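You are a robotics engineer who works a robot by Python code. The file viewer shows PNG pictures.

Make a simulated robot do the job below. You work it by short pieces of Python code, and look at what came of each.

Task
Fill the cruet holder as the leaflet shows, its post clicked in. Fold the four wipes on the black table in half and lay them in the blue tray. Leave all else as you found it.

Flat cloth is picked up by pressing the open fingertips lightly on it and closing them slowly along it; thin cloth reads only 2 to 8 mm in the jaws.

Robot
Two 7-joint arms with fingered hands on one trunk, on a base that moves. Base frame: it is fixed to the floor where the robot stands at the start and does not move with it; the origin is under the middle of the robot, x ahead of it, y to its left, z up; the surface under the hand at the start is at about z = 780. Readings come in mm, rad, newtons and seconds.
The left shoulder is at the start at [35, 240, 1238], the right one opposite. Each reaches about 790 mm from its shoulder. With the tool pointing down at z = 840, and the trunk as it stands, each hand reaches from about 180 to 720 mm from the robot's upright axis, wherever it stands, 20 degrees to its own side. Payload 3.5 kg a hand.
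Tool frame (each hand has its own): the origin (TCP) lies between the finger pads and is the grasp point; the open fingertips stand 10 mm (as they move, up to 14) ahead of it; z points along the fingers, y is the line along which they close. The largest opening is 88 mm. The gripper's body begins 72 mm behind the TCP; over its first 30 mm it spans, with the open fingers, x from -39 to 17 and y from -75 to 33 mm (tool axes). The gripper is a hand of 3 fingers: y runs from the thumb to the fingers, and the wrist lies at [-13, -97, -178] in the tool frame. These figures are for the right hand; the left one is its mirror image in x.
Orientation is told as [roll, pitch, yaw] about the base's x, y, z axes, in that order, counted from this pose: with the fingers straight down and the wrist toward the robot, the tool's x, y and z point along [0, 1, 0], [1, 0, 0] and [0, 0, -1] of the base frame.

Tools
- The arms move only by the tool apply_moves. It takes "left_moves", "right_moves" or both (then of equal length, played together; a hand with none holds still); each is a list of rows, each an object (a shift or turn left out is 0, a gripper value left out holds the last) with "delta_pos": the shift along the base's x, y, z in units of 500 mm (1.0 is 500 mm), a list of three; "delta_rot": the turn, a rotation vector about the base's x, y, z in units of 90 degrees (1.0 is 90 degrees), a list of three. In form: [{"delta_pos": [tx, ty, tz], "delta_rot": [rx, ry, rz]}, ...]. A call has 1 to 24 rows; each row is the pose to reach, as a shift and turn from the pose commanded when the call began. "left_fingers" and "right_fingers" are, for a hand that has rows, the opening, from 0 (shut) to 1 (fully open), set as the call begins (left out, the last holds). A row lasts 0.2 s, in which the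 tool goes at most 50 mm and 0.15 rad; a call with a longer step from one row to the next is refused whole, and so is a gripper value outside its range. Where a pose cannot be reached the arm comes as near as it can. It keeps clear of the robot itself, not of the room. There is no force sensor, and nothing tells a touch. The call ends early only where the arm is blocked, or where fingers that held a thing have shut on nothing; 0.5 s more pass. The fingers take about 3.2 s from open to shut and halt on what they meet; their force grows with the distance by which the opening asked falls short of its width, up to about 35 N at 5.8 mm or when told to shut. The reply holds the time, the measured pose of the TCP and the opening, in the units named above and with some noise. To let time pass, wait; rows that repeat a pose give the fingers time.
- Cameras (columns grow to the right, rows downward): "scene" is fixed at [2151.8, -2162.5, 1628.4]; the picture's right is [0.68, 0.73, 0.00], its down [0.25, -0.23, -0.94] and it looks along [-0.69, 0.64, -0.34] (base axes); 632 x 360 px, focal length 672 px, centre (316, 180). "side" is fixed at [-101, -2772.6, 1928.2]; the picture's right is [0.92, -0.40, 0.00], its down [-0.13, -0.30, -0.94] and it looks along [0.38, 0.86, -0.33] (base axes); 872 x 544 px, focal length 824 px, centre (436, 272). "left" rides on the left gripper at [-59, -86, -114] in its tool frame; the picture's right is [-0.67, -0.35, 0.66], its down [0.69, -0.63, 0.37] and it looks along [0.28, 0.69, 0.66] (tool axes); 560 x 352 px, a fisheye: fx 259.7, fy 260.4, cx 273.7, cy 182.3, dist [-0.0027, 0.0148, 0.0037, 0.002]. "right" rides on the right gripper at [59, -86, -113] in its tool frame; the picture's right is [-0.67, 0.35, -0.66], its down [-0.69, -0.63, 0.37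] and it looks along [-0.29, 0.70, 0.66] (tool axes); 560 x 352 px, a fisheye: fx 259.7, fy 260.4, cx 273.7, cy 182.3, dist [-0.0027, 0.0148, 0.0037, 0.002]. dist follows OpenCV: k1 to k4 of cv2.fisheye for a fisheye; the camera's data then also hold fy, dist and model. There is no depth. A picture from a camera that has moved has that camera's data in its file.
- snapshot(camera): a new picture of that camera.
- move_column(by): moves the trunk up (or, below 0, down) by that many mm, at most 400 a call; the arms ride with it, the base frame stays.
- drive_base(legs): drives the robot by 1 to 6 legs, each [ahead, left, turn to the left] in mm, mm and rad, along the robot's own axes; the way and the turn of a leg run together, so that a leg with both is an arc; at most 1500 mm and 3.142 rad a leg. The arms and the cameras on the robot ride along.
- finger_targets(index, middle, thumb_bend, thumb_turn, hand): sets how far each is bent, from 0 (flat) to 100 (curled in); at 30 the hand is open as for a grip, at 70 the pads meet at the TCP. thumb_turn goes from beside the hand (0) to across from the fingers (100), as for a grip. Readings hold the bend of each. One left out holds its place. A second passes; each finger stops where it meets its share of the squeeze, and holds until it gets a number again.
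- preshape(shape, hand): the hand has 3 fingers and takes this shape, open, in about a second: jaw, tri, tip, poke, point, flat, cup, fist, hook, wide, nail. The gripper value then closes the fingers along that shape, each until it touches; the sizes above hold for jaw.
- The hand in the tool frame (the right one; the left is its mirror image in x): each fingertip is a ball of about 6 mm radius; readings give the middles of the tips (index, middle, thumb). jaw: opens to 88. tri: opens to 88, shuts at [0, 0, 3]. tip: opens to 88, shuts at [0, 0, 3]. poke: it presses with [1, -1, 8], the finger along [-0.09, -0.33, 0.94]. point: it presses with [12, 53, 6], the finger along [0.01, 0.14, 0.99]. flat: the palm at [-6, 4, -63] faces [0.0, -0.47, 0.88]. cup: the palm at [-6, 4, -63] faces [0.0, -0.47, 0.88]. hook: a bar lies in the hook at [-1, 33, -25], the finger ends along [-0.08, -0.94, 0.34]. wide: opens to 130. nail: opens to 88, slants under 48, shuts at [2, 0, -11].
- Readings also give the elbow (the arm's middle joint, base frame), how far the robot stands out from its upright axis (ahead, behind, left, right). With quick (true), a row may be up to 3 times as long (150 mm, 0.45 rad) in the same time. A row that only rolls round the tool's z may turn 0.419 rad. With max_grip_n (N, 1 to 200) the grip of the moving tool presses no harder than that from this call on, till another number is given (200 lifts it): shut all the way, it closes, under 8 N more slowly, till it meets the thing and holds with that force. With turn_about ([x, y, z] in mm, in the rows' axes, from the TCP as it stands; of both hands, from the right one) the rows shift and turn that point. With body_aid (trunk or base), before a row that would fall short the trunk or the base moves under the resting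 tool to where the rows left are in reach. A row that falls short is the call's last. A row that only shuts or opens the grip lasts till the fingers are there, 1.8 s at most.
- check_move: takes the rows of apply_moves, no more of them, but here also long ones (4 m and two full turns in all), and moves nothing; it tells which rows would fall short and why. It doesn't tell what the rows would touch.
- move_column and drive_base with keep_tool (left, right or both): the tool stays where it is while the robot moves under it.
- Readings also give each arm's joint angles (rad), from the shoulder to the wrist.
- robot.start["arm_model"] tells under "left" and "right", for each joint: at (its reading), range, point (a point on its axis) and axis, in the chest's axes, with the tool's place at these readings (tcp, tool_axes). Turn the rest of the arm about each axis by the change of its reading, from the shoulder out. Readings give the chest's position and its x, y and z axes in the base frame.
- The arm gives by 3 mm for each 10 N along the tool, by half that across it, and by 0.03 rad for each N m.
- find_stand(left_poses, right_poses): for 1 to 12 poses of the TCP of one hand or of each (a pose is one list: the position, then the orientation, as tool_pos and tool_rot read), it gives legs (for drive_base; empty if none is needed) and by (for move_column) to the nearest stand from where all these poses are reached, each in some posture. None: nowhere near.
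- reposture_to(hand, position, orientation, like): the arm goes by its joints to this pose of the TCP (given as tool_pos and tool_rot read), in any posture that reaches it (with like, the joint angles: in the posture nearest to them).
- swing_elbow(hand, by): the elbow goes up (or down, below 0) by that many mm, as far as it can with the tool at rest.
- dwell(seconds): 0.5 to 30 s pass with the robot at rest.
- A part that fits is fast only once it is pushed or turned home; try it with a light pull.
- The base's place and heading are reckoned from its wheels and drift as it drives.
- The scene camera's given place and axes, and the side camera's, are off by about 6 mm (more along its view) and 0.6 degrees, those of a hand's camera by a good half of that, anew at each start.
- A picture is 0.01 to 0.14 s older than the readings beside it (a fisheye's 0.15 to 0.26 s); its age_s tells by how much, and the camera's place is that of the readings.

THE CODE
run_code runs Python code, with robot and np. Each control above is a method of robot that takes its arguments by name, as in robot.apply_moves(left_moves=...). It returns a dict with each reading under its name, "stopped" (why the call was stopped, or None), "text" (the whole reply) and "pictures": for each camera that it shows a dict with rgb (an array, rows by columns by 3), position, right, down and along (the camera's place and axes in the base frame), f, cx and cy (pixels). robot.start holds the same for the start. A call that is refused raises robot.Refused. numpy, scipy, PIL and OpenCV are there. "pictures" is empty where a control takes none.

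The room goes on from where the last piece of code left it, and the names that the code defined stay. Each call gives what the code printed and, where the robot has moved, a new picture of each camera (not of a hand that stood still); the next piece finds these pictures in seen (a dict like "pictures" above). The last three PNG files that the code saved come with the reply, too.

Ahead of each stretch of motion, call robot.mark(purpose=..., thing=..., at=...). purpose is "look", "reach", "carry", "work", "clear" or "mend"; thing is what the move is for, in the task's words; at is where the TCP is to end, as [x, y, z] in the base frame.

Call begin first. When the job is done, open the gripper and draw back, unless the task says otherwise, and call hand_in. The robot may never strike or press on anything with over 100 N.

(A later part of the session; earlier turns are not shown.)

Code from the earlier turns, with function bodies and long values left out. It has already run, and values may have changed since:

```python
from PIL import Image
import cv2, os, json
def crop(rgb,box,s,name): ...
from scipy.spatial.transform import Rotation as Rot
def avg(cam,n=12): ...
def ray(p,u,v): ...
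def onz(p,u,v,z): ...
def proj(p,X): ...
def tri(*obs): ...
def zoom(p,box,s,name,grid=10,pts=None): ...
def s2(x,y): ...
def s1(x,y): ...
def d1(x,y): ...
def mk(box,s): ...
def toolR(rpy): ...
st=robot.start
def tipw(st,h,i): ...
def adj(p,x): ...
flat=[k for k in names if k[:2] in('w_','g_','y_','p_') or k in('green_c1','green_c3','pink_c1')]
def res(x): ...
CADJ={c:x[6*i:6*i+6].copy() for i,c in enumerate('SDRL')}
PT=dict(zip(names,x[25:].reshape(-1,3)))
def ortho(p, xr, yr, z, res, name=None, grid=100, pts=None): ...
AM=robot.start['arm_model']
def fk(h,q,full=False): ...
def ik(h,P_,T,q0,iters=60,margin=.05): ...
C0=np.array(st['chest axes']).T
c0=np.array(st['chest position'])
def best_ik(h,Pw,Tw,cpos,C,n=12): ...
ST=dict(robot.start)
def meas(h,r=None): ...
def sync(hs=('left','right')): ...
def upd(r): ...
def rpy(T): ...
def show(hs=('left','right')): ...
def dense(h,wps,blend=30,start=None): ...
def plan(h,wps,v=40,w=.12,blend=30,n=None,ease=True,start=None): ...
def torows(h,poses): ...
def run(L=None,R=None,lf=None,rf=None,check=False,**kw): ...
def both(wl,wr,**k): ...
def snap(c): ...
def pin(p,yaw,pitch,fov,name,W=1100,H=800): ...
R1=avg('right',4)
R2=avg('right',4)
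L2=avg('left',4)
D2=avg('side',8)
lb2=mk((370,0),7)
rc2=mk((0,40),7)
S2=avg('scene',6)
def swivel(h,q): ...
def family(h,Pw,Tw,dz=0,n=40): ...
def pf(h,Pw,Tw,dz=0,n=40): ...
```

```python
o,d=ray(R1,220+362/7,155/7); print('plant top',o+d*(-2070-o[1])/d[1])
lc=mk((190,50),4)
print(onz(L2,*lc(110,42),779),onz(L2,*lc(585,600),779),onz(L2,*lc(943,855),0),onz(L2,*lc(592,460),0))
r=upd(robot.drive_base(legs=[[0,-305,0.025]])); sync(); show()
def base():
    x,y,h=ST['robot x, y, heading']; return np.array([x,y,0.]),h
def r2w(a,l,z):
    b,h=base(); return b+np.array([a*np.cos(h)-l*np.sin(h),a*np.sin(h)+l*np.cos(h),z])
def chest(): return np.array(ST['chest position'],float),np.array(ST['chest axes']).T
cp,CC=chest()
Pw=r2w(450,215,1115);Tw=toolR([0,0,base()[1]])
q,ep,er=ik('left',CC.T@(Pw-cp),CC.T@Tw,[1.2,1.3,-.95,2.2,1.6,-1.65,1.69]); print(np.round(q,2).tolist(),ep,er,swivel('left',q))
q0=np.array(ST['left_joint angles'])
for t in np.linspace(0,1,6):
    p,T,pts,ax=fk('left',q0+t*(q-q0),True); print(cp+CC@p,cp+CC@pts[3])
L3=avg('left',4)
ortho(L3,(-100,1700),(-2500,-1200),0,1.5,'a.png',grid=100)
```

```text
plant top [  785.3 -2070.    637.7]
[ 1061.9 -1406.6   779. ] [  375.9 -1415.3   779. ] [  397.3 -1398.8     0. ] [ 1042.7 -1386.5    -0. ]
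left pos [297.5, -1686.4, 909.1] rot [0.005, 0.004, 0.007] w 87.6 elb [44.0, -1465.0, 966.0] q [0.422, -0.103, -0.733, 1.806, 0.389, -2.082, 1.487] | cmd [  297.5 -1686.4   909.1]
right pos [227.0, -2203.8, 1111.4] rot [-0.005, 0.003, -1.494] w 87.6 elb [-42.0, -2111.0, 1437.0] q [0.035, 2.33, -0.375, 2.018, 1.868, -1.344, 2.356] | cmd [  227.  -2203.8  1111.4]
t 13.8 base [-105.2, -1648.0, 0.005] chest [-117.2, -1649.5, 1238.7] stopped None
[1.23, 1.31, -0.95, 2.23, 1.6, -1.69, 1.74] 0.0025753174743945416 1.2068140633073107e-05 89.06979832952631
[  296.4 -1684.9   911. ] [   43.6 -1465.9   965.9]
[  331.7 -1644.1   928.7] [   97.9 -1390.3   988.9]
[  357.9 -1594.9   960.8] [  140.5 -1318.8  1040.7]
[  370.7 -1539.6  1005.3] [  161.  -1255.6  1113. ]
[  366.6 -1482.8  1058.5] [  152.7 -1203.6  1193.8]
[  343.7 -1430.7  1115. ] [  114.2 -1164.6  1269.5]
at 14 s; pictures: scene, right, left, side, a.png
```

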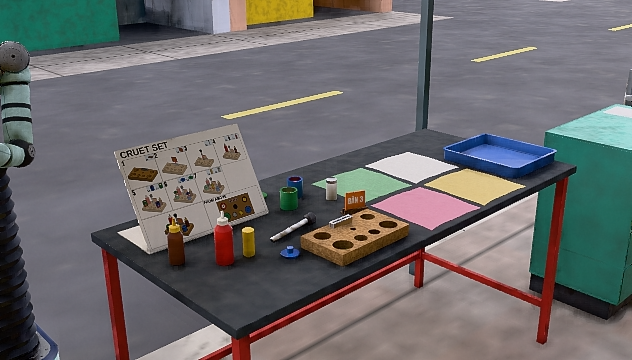

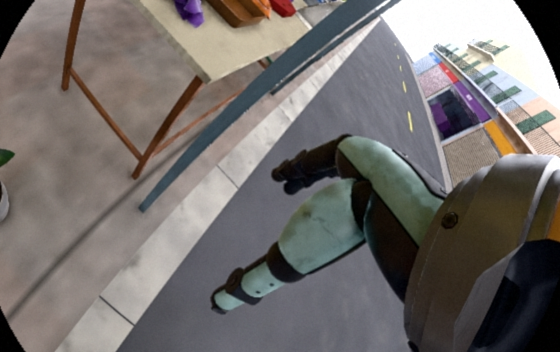

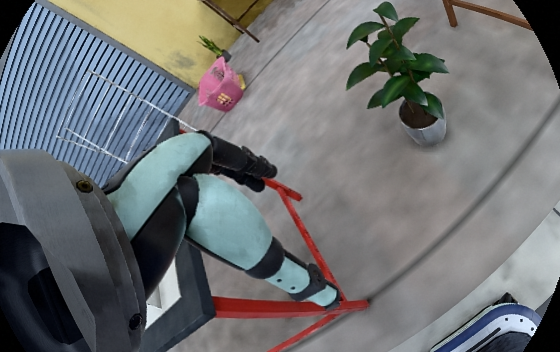

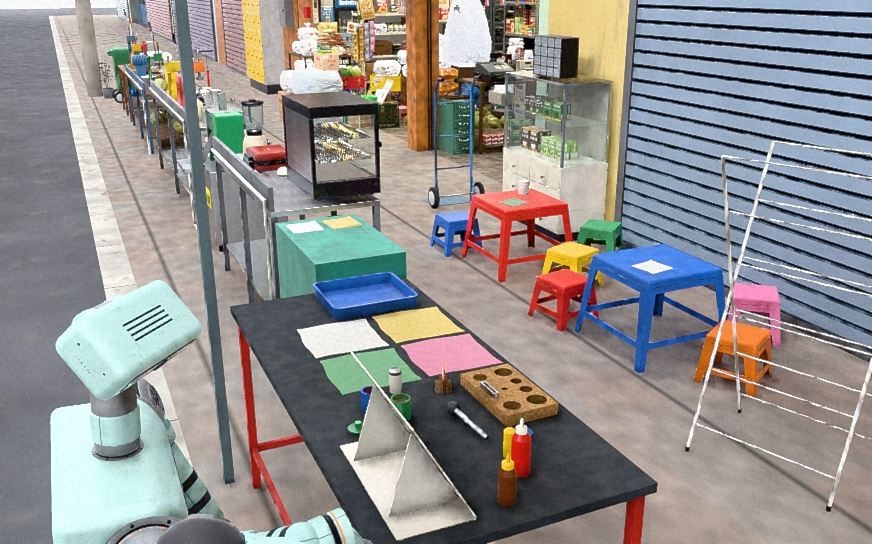

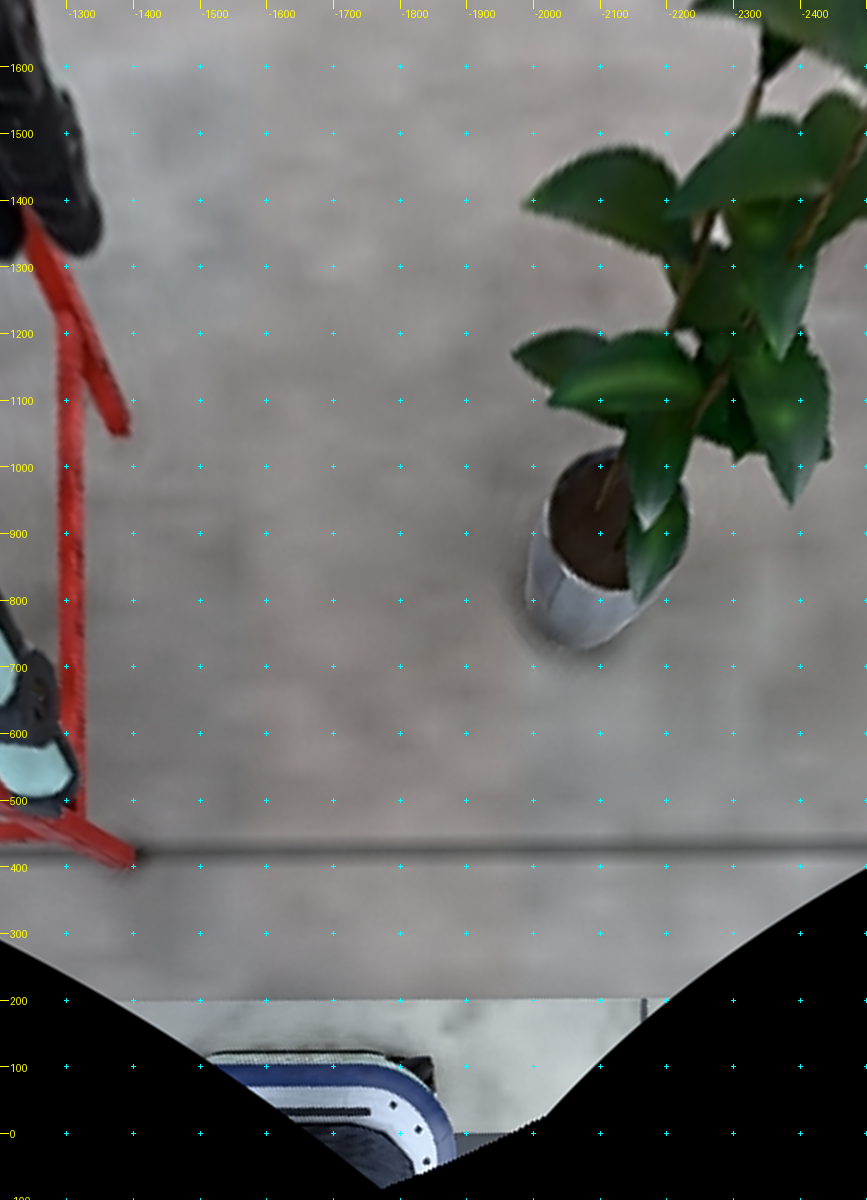

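```python
def o3(x,y): return proj(L3,[1700-y*1.5,-1200-x*1.5,0])
for k,(a,b) in dict(A=((163,277),(521,205)),B=((262,440),(511,355)),C=((425,370),(548,403)),D=((700,365),(647,528))).items():
    print(k,tri((L2,*lb2(*a)),(L3,*o3(*b))))
zoom(L3,(320,0,480,150),6,'a.png')
robot.mark(purpose='reach',thing='the cruet holder (arm up to pass the leaflet)',at=Pw.tolist())
r=upd(robot.reposture_to(hand='left',position=Pw.tolist(),orientation=[0,0,base()[1]],like=q.tolist())); sync(); show(); print(ST['stands out'])
```

```text
A (array([  895.1, -1881.6,   431.6]), [0.35964352646376374, 0.359643526463926])
B (array([  918.9, -1908.3,   269.9]), [2.416900884047316, 2.416900884047126])
C (array([  764.8, -1917.8,   384.9]), [1.2404790682480726, 1.2404790682479216])
D (array([  689.7, -2036.4,   322.3]), [0.7402849203298951, 0.7402849203299372])
left pos [344.0, -1430.7, 1115.2] rot [0.002, -0.003, 0.0] w 87.6 elb [114.0, -1163.0, 1271.0] q [1.23, 1.311, -0.949, 2.236, 1.597, -1.686, 1.738] | cmd [  344.  -1430.7  1115.2]
right pos [227.1, -2202.2, 1112.2] rot [-0.005, 0.002, -1.494] w 87.6 elb [-42.0, -2112.0, 1437.0] q [0.031, 2.325, -0.377, 2.014, 1.861, -1.342, 2.356] | cmd [  227.1 -2202.2  1112.2]
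t 16.7 base [-105.3, -1647.8, 0.005] chest [-117.3, -1646.5, 1239.9] stopped None
[510.0, 230.0, 540.0, 620.0]
at 17 s; pictures: scene, left, side, a.png
```

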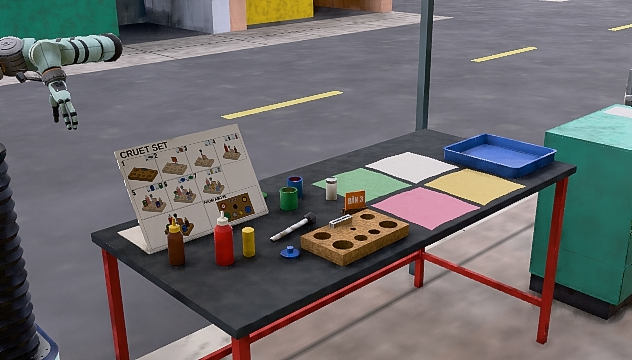

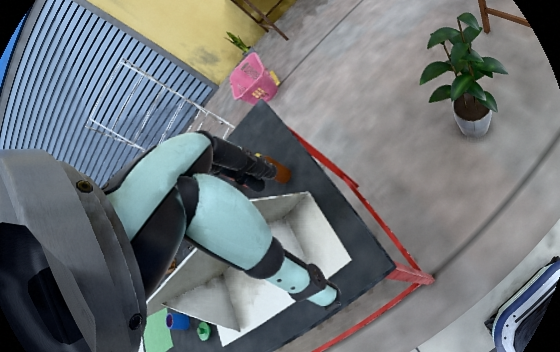

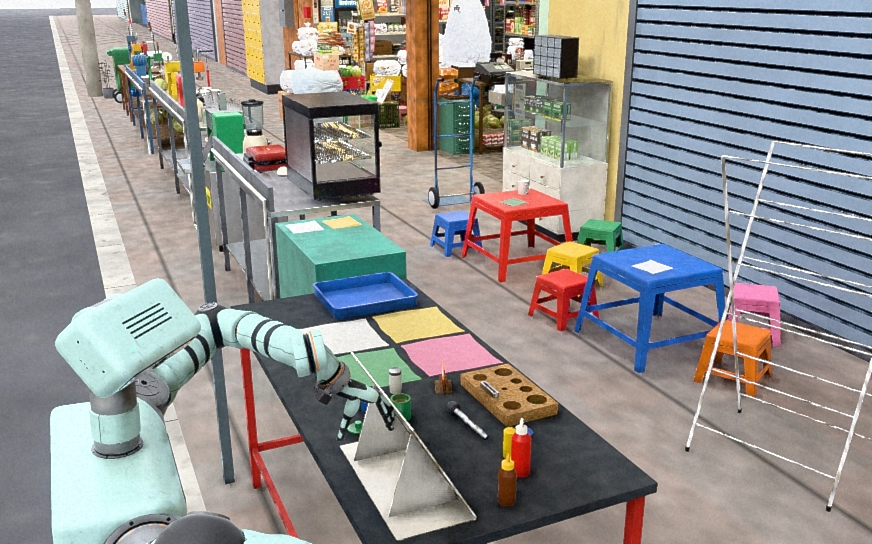

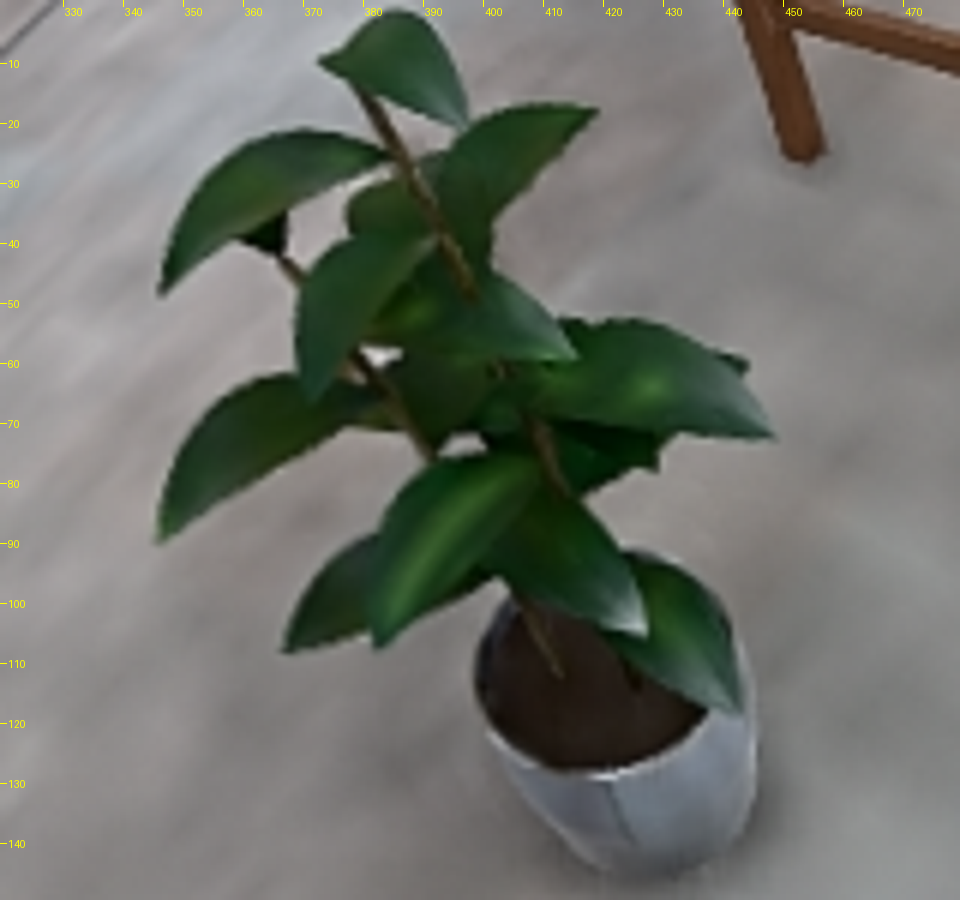

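```python
robot.mark(purpose='reach',thing='the cruet holder (through the gap)',at=[920,-1430,1115])
r=upd(robot.drive_base(legs=[[570,-8,0]])); sync(); show()
L4=avg('left',4)
ortho(L4,(400,2800),(-2600,-400),0,2.5,'a.png',grid=100)
```

```text
left pos [910.6, -1442.5, 1116.1] rot [0.002, -0.002, 0.003] w 87.6 elb [685.0, -1174.0, 1271.0] q [1.236, 1.311, -0.953, 2.238, 1.604, -1.695, 1.752] | cmd [  910.6 -1442.5  1116.1]
right pos [789.8, -2213.2, 1113.0] rot [-0.003, 0.002, -1.499] w 87.6 elb [523.0, -2121.0, 1437.0] q [0.035, 2.327, -0.38, 2.016, 1.861, -1.34, 2.356] | cmd [  789.8 -2213.2  1113. ]
t 20.2 base [465.2, -1656.2, 0.0] chest [448.7, -1655.4, 1240.0] stopped None
at 20 s; pictures: scene, right, left, side, a.png
```

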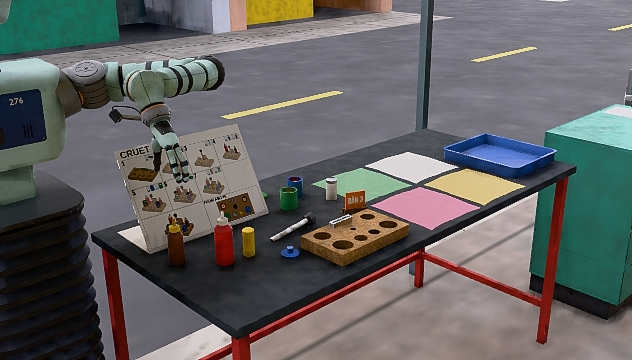

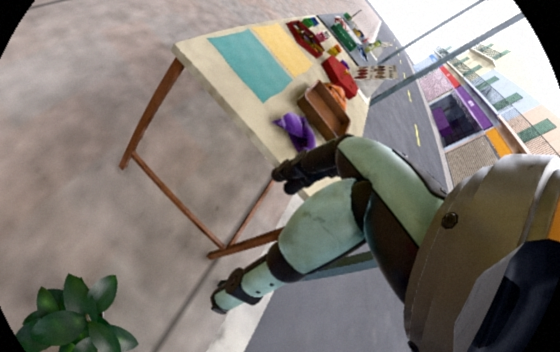

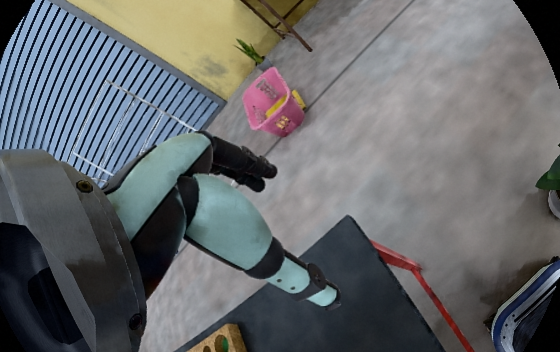

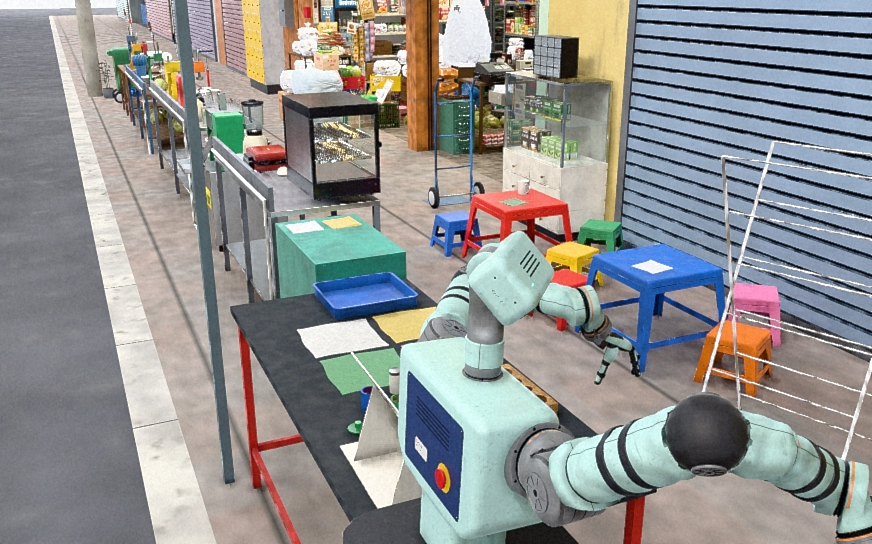

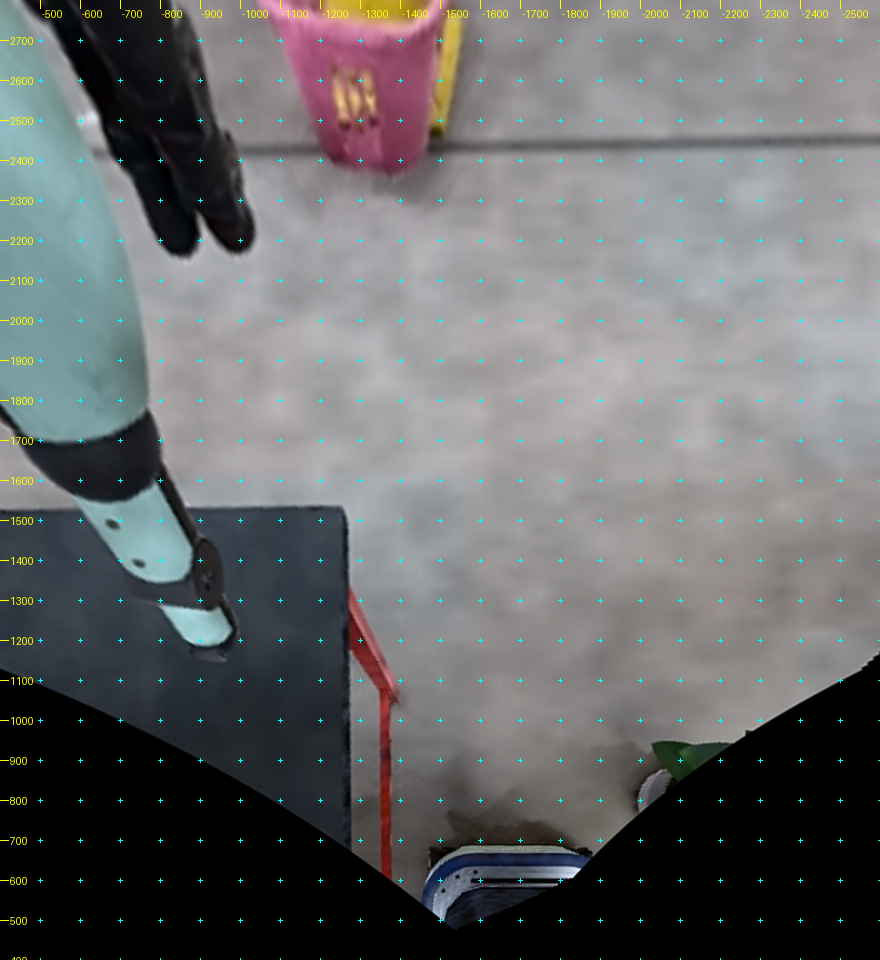

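```python
def leg_to(p,q):
    th=q[2]-p[2]; d=np.array(q[:2])-np.array(p[:2]); c,s=np.cos(p[2]),np.sin(p[2]); d=np.array([c*d[0]+s*d[1],-s*d[0]+c*d[1]])
    if abs(th)<1e-6: return [float(d[0]),float(d[1]),0.]
    M=np.array([[np.sin(th),-(1-np.cos(th))],[1-np.cos(th),np.sin(th)]])/th
    v=np.linalg.solve(M,d); return [float(v[0]),float(v[1]),float(th)]
def sim_legs(p,legs):
    p=np.array(p,float);out=[]
    for a,l,t in legs:
        for i in range(50):
            h=p[2]+t/100; p=p+[(a*np.cos(h)-l*np.sin(h))/50,(a*np.sin(h)+l*np.cos(h))/50,t/50]; out.append(p)
    return np.array(out)
way=[ST['robot x, y, heading'],[1340,-1648,0],[1480,-1470,np.pi/2],[1430,-1130,np.pi]]
legs=[leg_to(way[i],way[i+1]) for i in range(3)]; print(legs)
tr=sim_legs(way[0],legs)
foot=np.array([[245,160],[200,212],[-180,212],[-230,160],[-230,-160],[-180,-212],[200,-212],[245,-160],[0,212],[0,-212],[245,0],[-230,0]])
def wpts(p,F): c,s=np.cos(p[2]),np.sin(p[2]); return p[:2]+F@np.array([[c,s],[-s,c]])
def drect(Q,x0,x1,y0,y1): return np.hypot(np.maximum(0,np.maximum(x0-Q[:,0],Q[:,0]-x1)),np.maximum(0,np.maximum(y0-Q[:,1],Q[:,1]-y1))).min()
print('table clearance in the turn',min(drect(wpts(p,foot),360,1077,-1420,165) for p in tr[50:]))
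print('right hand max x',max(wpts(p,np.array([[330,-630]]))[0].tolist() for p in tr))
r=upd(robot.drive_base(legs=legs)); sync(); show()
```

```text
[[874.8, 8.200000000000045, 0.0], [249.75661596038856, 29.84513020910305, 1.5707963267948966], [306.30528372500487, -227.76546738526, 1.5707963267948966]]
table clearance in the turn 81.628279625253
right hand max x [2183.71854346295, -1482.0486623146503]
left pos [983.1, -1367.7, 1115.3] rot [0.002, -0.002, -3.091] w 87.6 elb [1223.0, -1625.0, 1271.0] q [1.236, 1.309, -0.953, 2.238, 1.602, -1.695, 1.752] | cmd [  983.1 -1367.7  1115.3]
right pos [1067.2, -592.2, 1113.0] rot [-0.005, 0.0, 1.69] w 87.6 elb [1340.0, -670.0, 1437.0] q [0.033, 2.327, -0.377, 2.016, 1.862, -1.34, 2.356] | cmd [1067.2 -592.2 1113. ]
t 32.9 base [1422.3, -1132.8, -3.097] chest [1434.5, -1133.0, 1240.0] stopped None
at 33 s; pictures: scene, right, left, side
```

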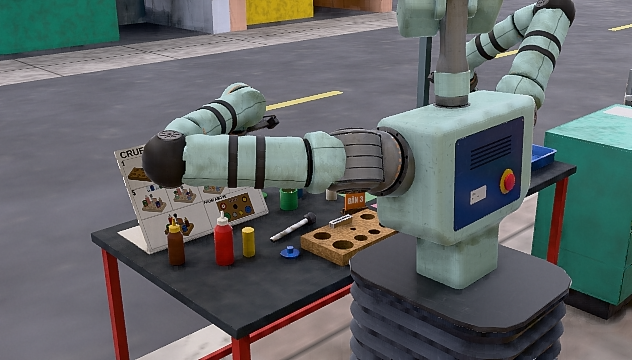

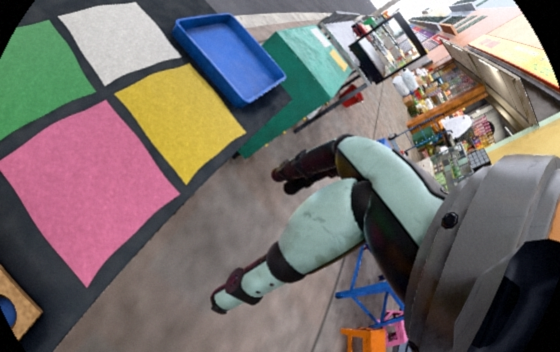

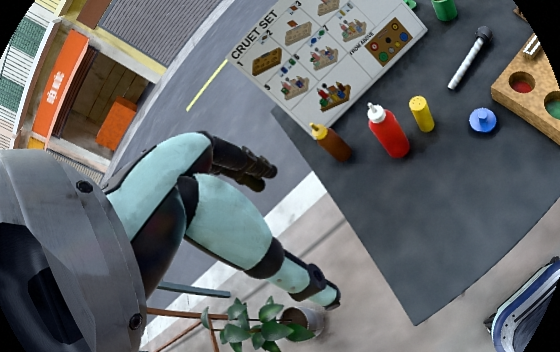

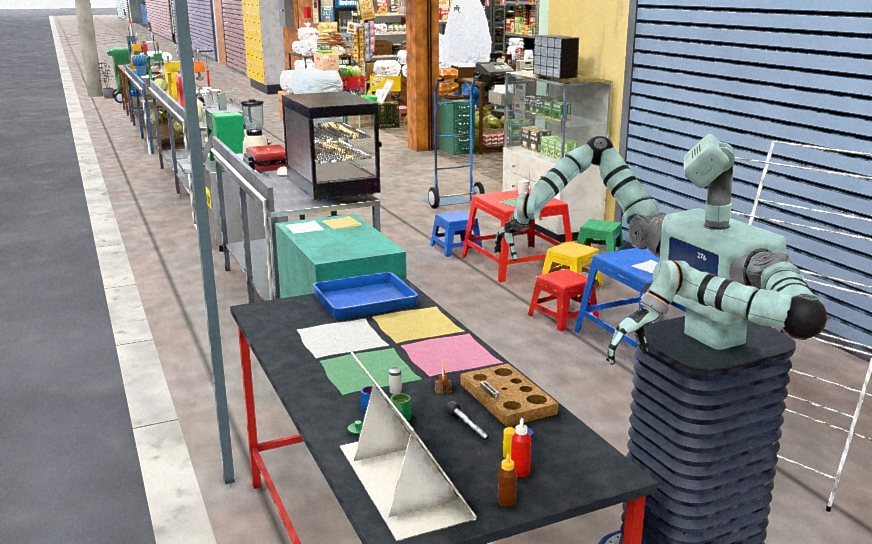

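```python
L5=avg('left',8); R5=avg('right',8)
ortho(R5,(450,1150),(-900,250),780,.9,'a.png',pts=[PT[k] for k in flat])
ortho(L5,(400,1150),(-1500,-700),780,.7,'b.png')
def plane(p,O,U,V,W,H,name):
    u,v=np.meshgrid(np.linspace(0,1,W),np.linspace(0,1,H)); X=O+u[...,None]*U+v[...,None]*V
    uv=proj(p,X.reshape(-1,3)).reshape(H,W,2).astype(np.float32)
    im=cv2.remap(p['rgb'],uv[...,0],uv[...,1],cv2.INTER_LANCZOS4); Image.fromarray(im).save(name); return im
U=PT['leaf_tr']-PT['leaf_tl'];V=PT['leaf_bl']-PT['leaf_tl']
_=plane(L5,PT['leaf_tl']-.1*U-.1*V,1.2*U,1.2*V,1400,1000,'c.png')
```

```text
at 33 s; pictures: a.png, b.png, c.png
```

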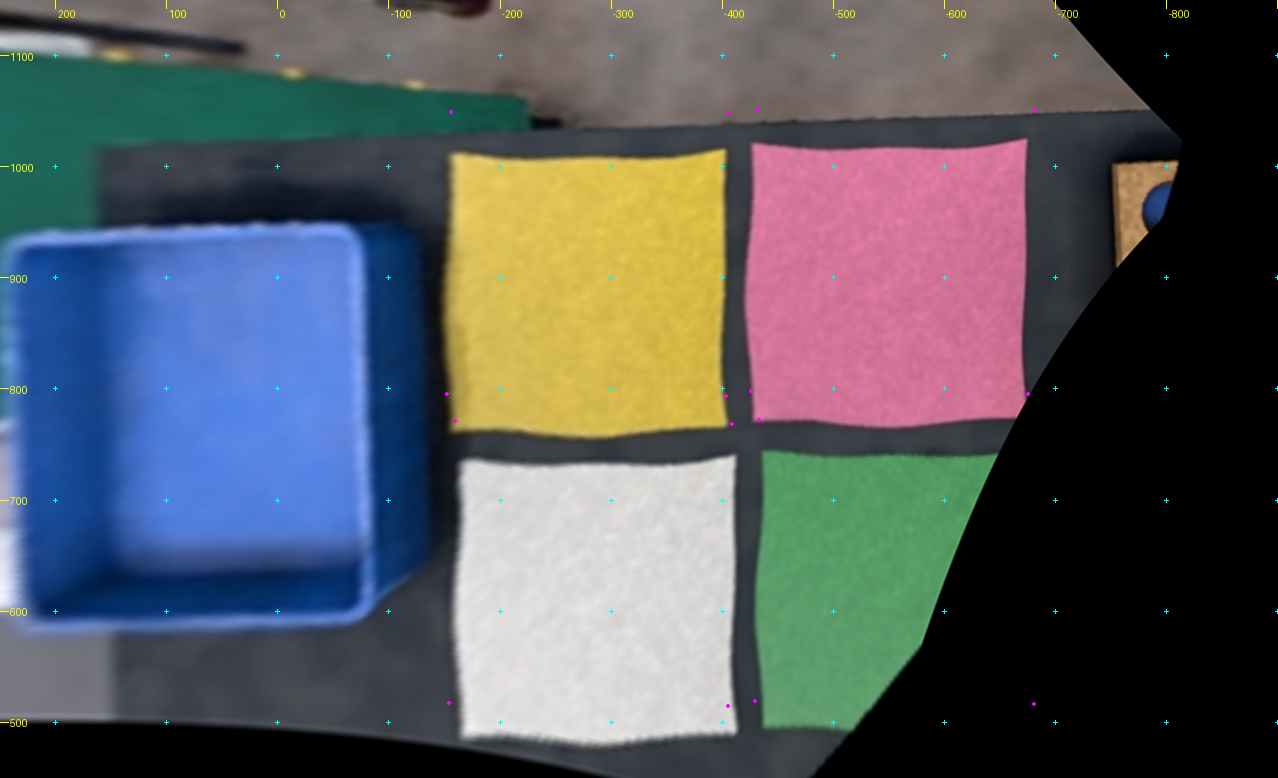

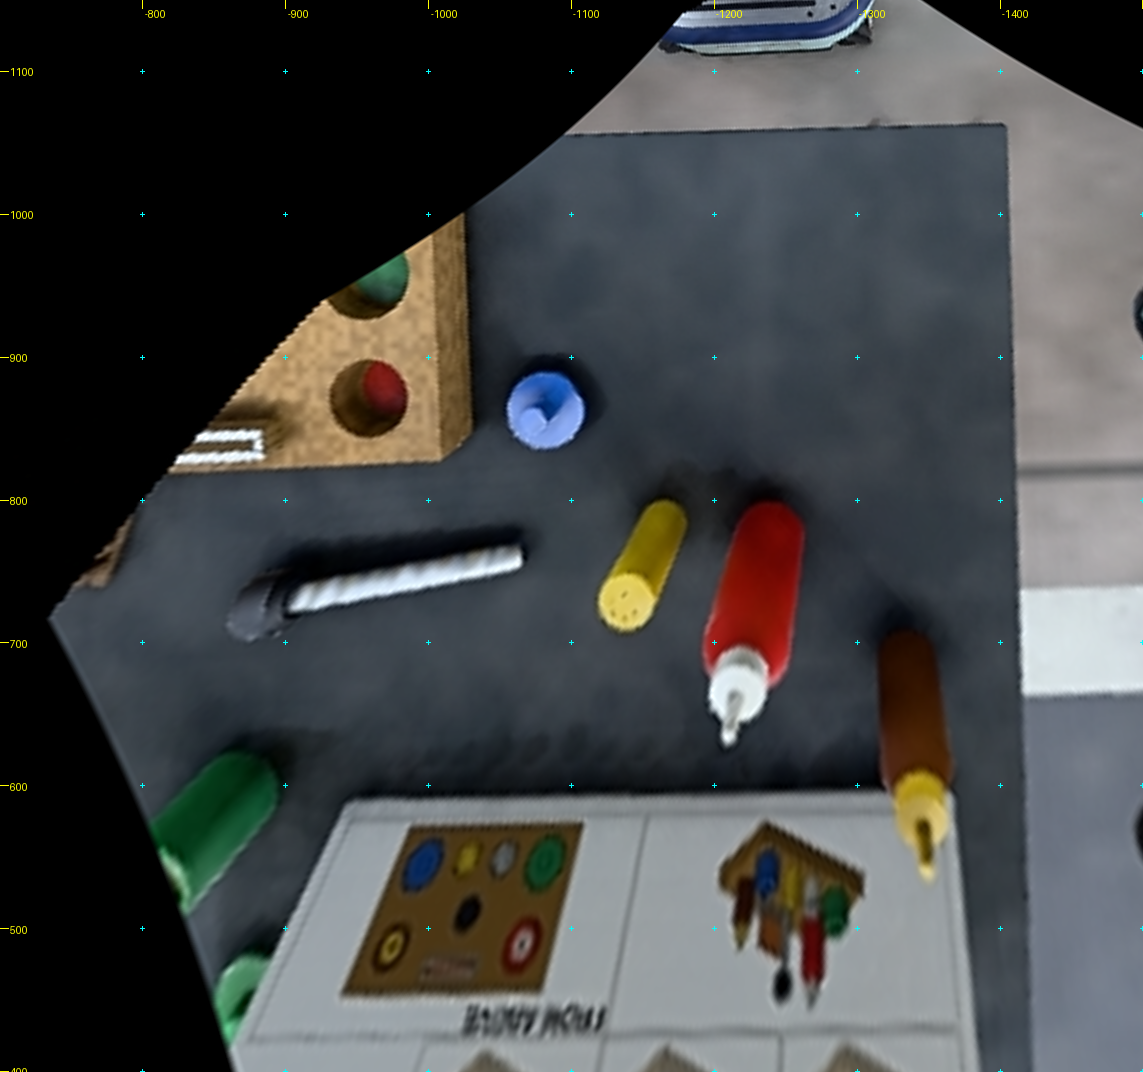

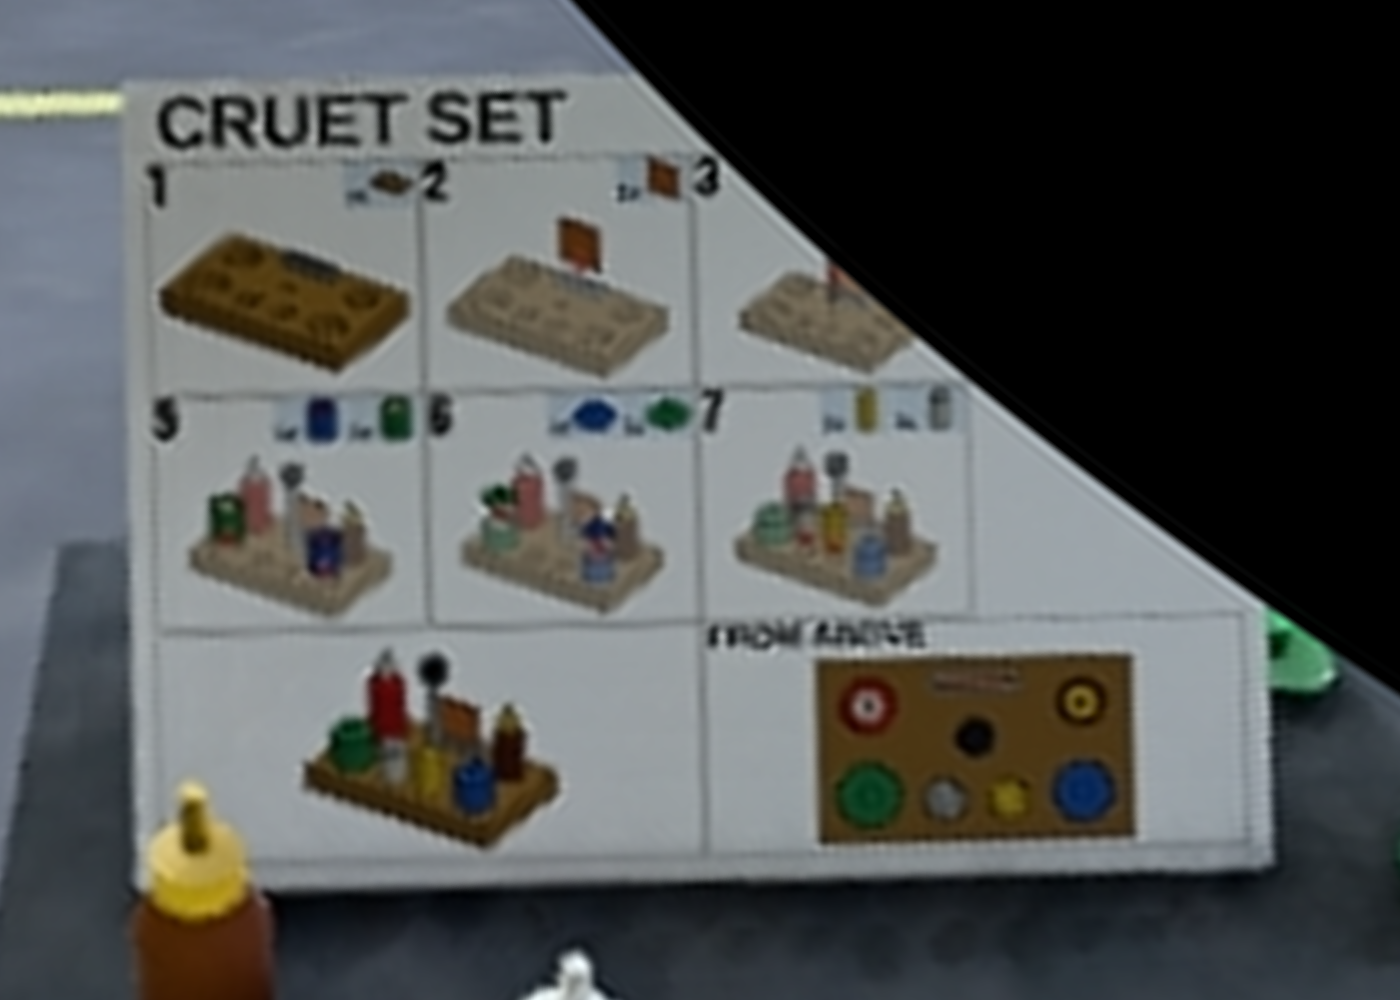

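```python
lg=leg_to(ST['robot x, y, heading'],[1283,-930,-3.116]); print(lg)
robot.mark(purpose='reach',thing='the cruet holder (take the stand)',at=[940,-380,1113])
r=upd(robot.drive_base(legs=[lg])); sync(); show()
L6=avg('left',8); R6=avg('right',8)
ortho(L6,(400,1150),(-1450,-550),780,.7,'b.png')
```

```text
[132.10089270674837, -207.56566477433282, -0.019000000000000128]
left pos [836.2, -1157.7, 1115.0] rot [0.003, 0.0, -3.11] w 87.6 elb [1072.0, -1421.0, 1271.0] q [1.236, 1.309, -0.955, 2.238, 1.602, -1.696, 1.752] | cmd [  836.2 -1157.7  1115. ]
right pos [934.9, -384.0, 1111.6] rot [-0.005, 0.003, 1.67] w 87.6 elb [1207.0, -469.0, 1437.0] q [0.033, 2.327, -0.379, 2.016, 1.862, -1.34, 2.356] | cmd [ 934.9 -384.  1111.6]
t 35.3 base [1281.5, -933.9, -3.109] chest [1291.6, -931.5, 1239.9] stopped None
at 35 s; pictures: scene, right, left, side, b.png
```

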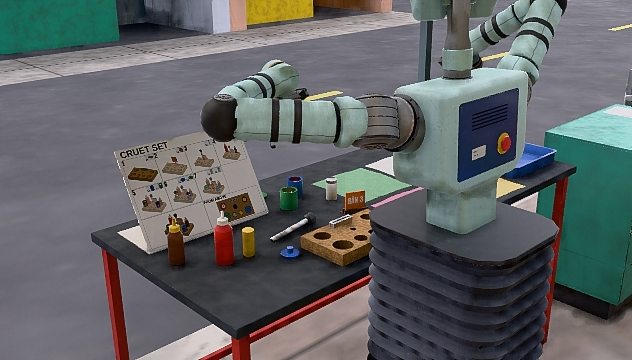

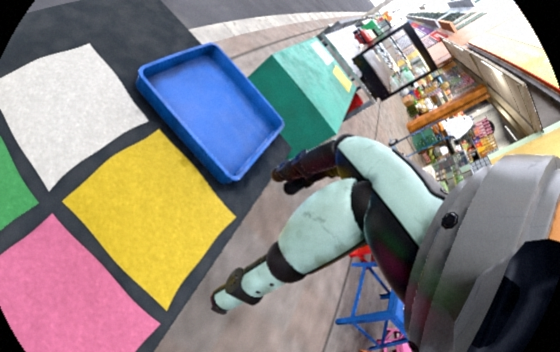

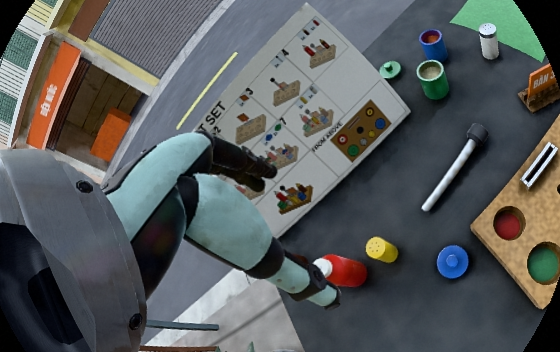

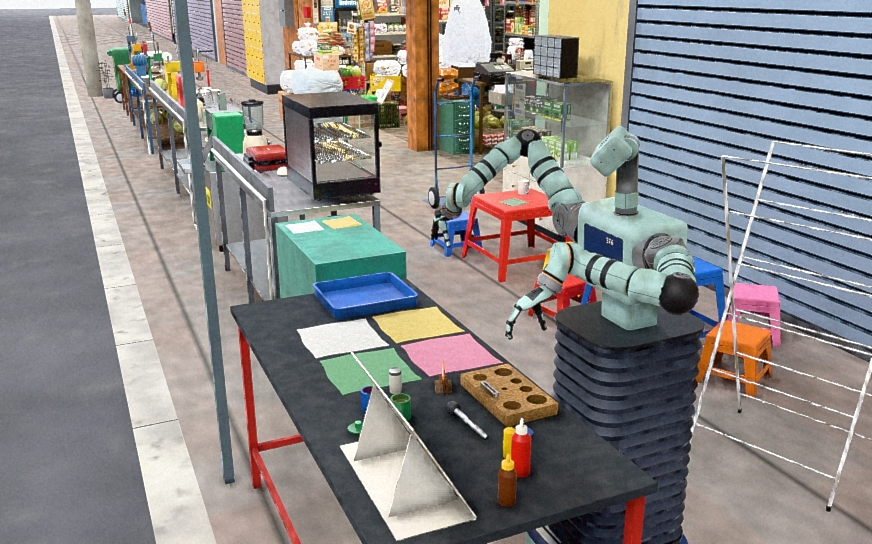

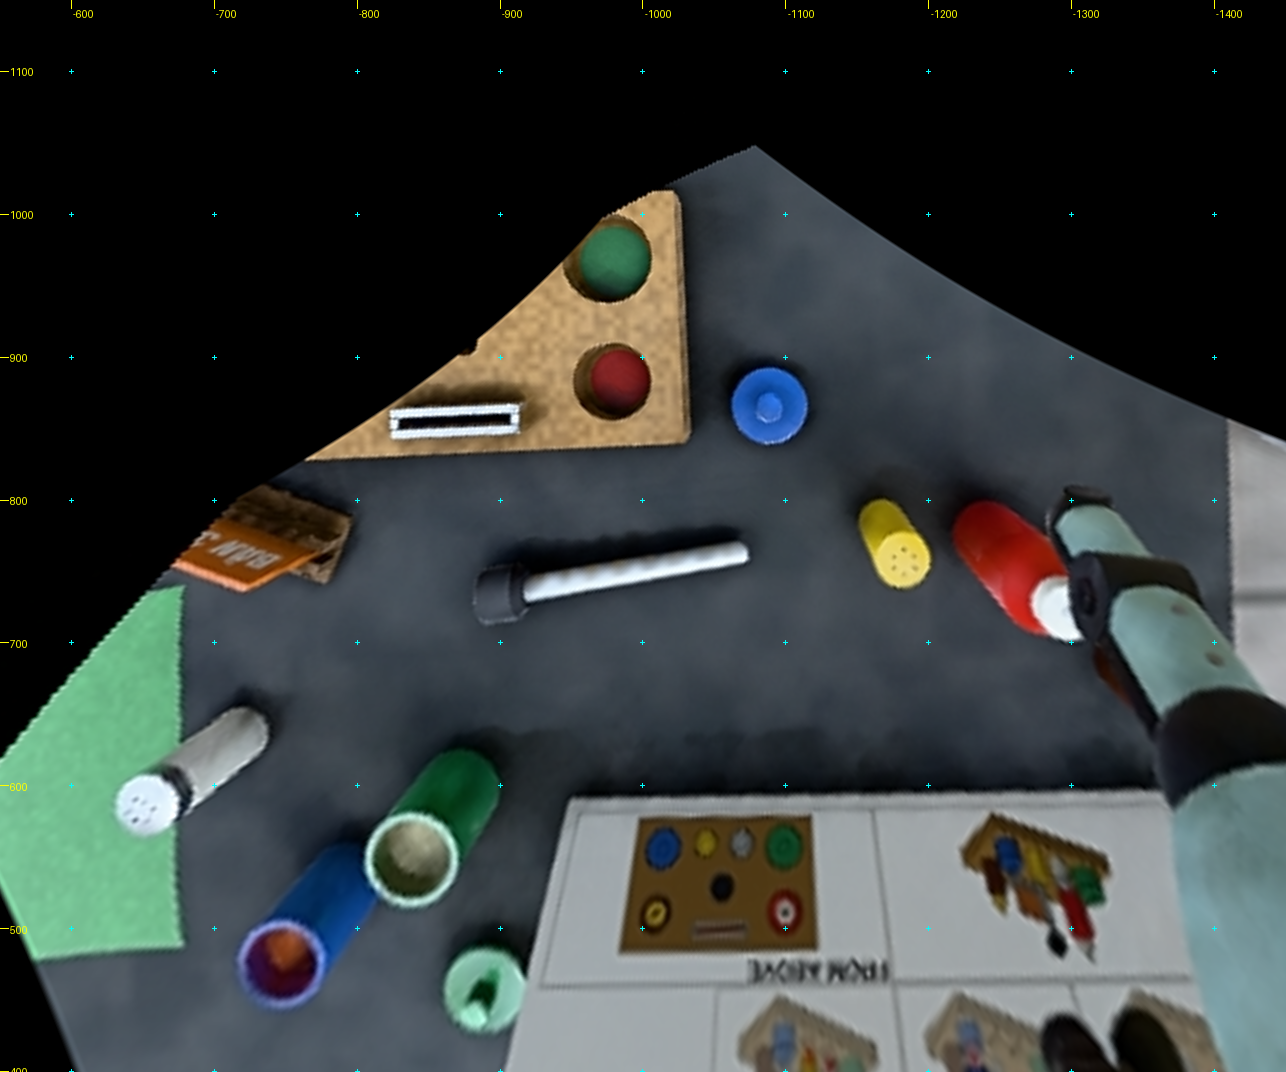

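```python
def avg(cam,n=8):
    L=[];Pp=[];Cc=[];TP=[];TR=[];FT=[]
    for i in range(n):
        r=robot.snapshot(camera=cam); p=r['pictures'][cam]; L.append(p['rgb'].astype(float))
        Pp.append(p['position']);Cc.append(np.array([p['right'],p['down'],p['along']]).T)
        if cam in('left','right') and cam+'_tool_pos' in r:
            a,b=meas(cam,r);TP.append(a);TR.append(b);FT.append(r[cam+'_fingertips'])
    q=dict(p); q['rgb']=np.clip(np.mean(L,0)+.5,0,255).astype(np.uint8); q['cam']=cam
    q['position']=np.mean(Pp,0); C=Rot.from_matrix(np.array(Cc)).mean().as_matrix()
    q['right'],q['down'],q['along']=C.T; q['pstd']=np.std(Pp,0)
    if TP: q['tp']=np.mean(TP,0);q['tR']=Rot.from_matrix(np.array(TR)).mean().as_matrix();q['tips']=np.mean(FT,0)
    return q
L6=avg('left',10); R6=avg('right',10); print(L6.keys(),L6['pstd'])
H=np.pi+.032
def TY(psi,pitch=0,roll=0):
    # psi: yaw from the robot's heading; pitch>0: fingers point forward; roll>0: fingers point to the hand's left
    return Rot.from_euler('z',H+psi).as_matrix()@Rot.from_euler('y',-pitch).as_matrix()@Rot.from_euler('x',roll).as_matrix()@toolR([0,0,0])
pl=plan('right',[([790,-752,985],TY(-.38))])
run(R=pl,check=True)
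```

```text
dict_keys(['position', 'right', 'down', 'along', 'f', 'cx', 'cy', 'fy', 'dist', 'model', 'age_s', 'rgb', 'cam', 'pstd']) [0. 0. 0.]
every row is in reach
right fingertips at the last pose, as now bent (base frame): [[743.0, -741.0, 984.0], [747.0, -727.0, 983.0], [838.0, -770.0, 985.0]]
at 35 s; pictures: scene, side
```

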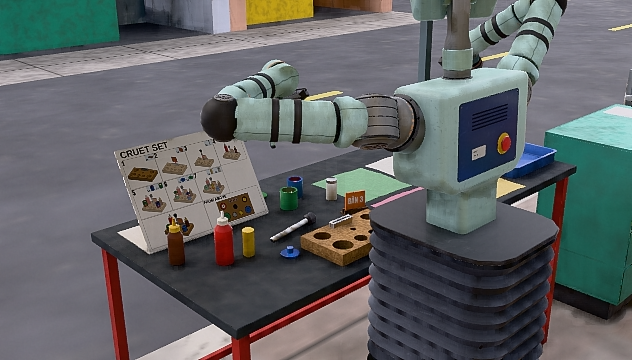

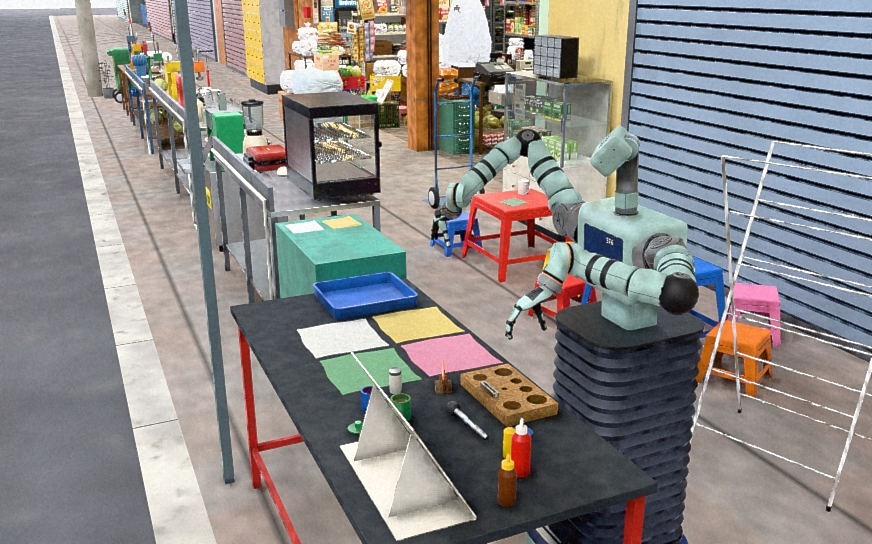

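```python
robot.mark(purpose='reach',thing='the table card',at=[790,-752,985])
r=run(R=pl,rf=.36); show()
R7=avg('right',10)
zoom(R7,(0,0,560,352),2.6,'a.png',grid=20)
ortho(R7,(600,1100),(-1150,-650),817,.45,'b.png',grid=50)
```

```text
left pos [836.9, -1160.2, 1114.8] rot [0.002, 0.0, -3.11] w 87.6 elb [1073.0, -1421.0, 1271.0] q [1.236, 1.311, -0.953, 2.239, 1.604, -1.696, 1.754] | cmd [  836.2 -1157.7  1115. ]
right pos [791.0, -752.8, 985.4] rot [0.0, 0.0, 2.794] w 32.4 elb [1023.0, -525.0, 1111.0] q [0.822, 0.827, -0.791, 2.021, 1.246, -2.138, 2.129] | cmd [ 790. -752.  985.]
t 39.4 base [1281.6, -934.1, -3.109] chest [1291.8, -934.2, 1239.9] stopped None
at 39 s; pictures: scene, right, side, a.png, b.png
```

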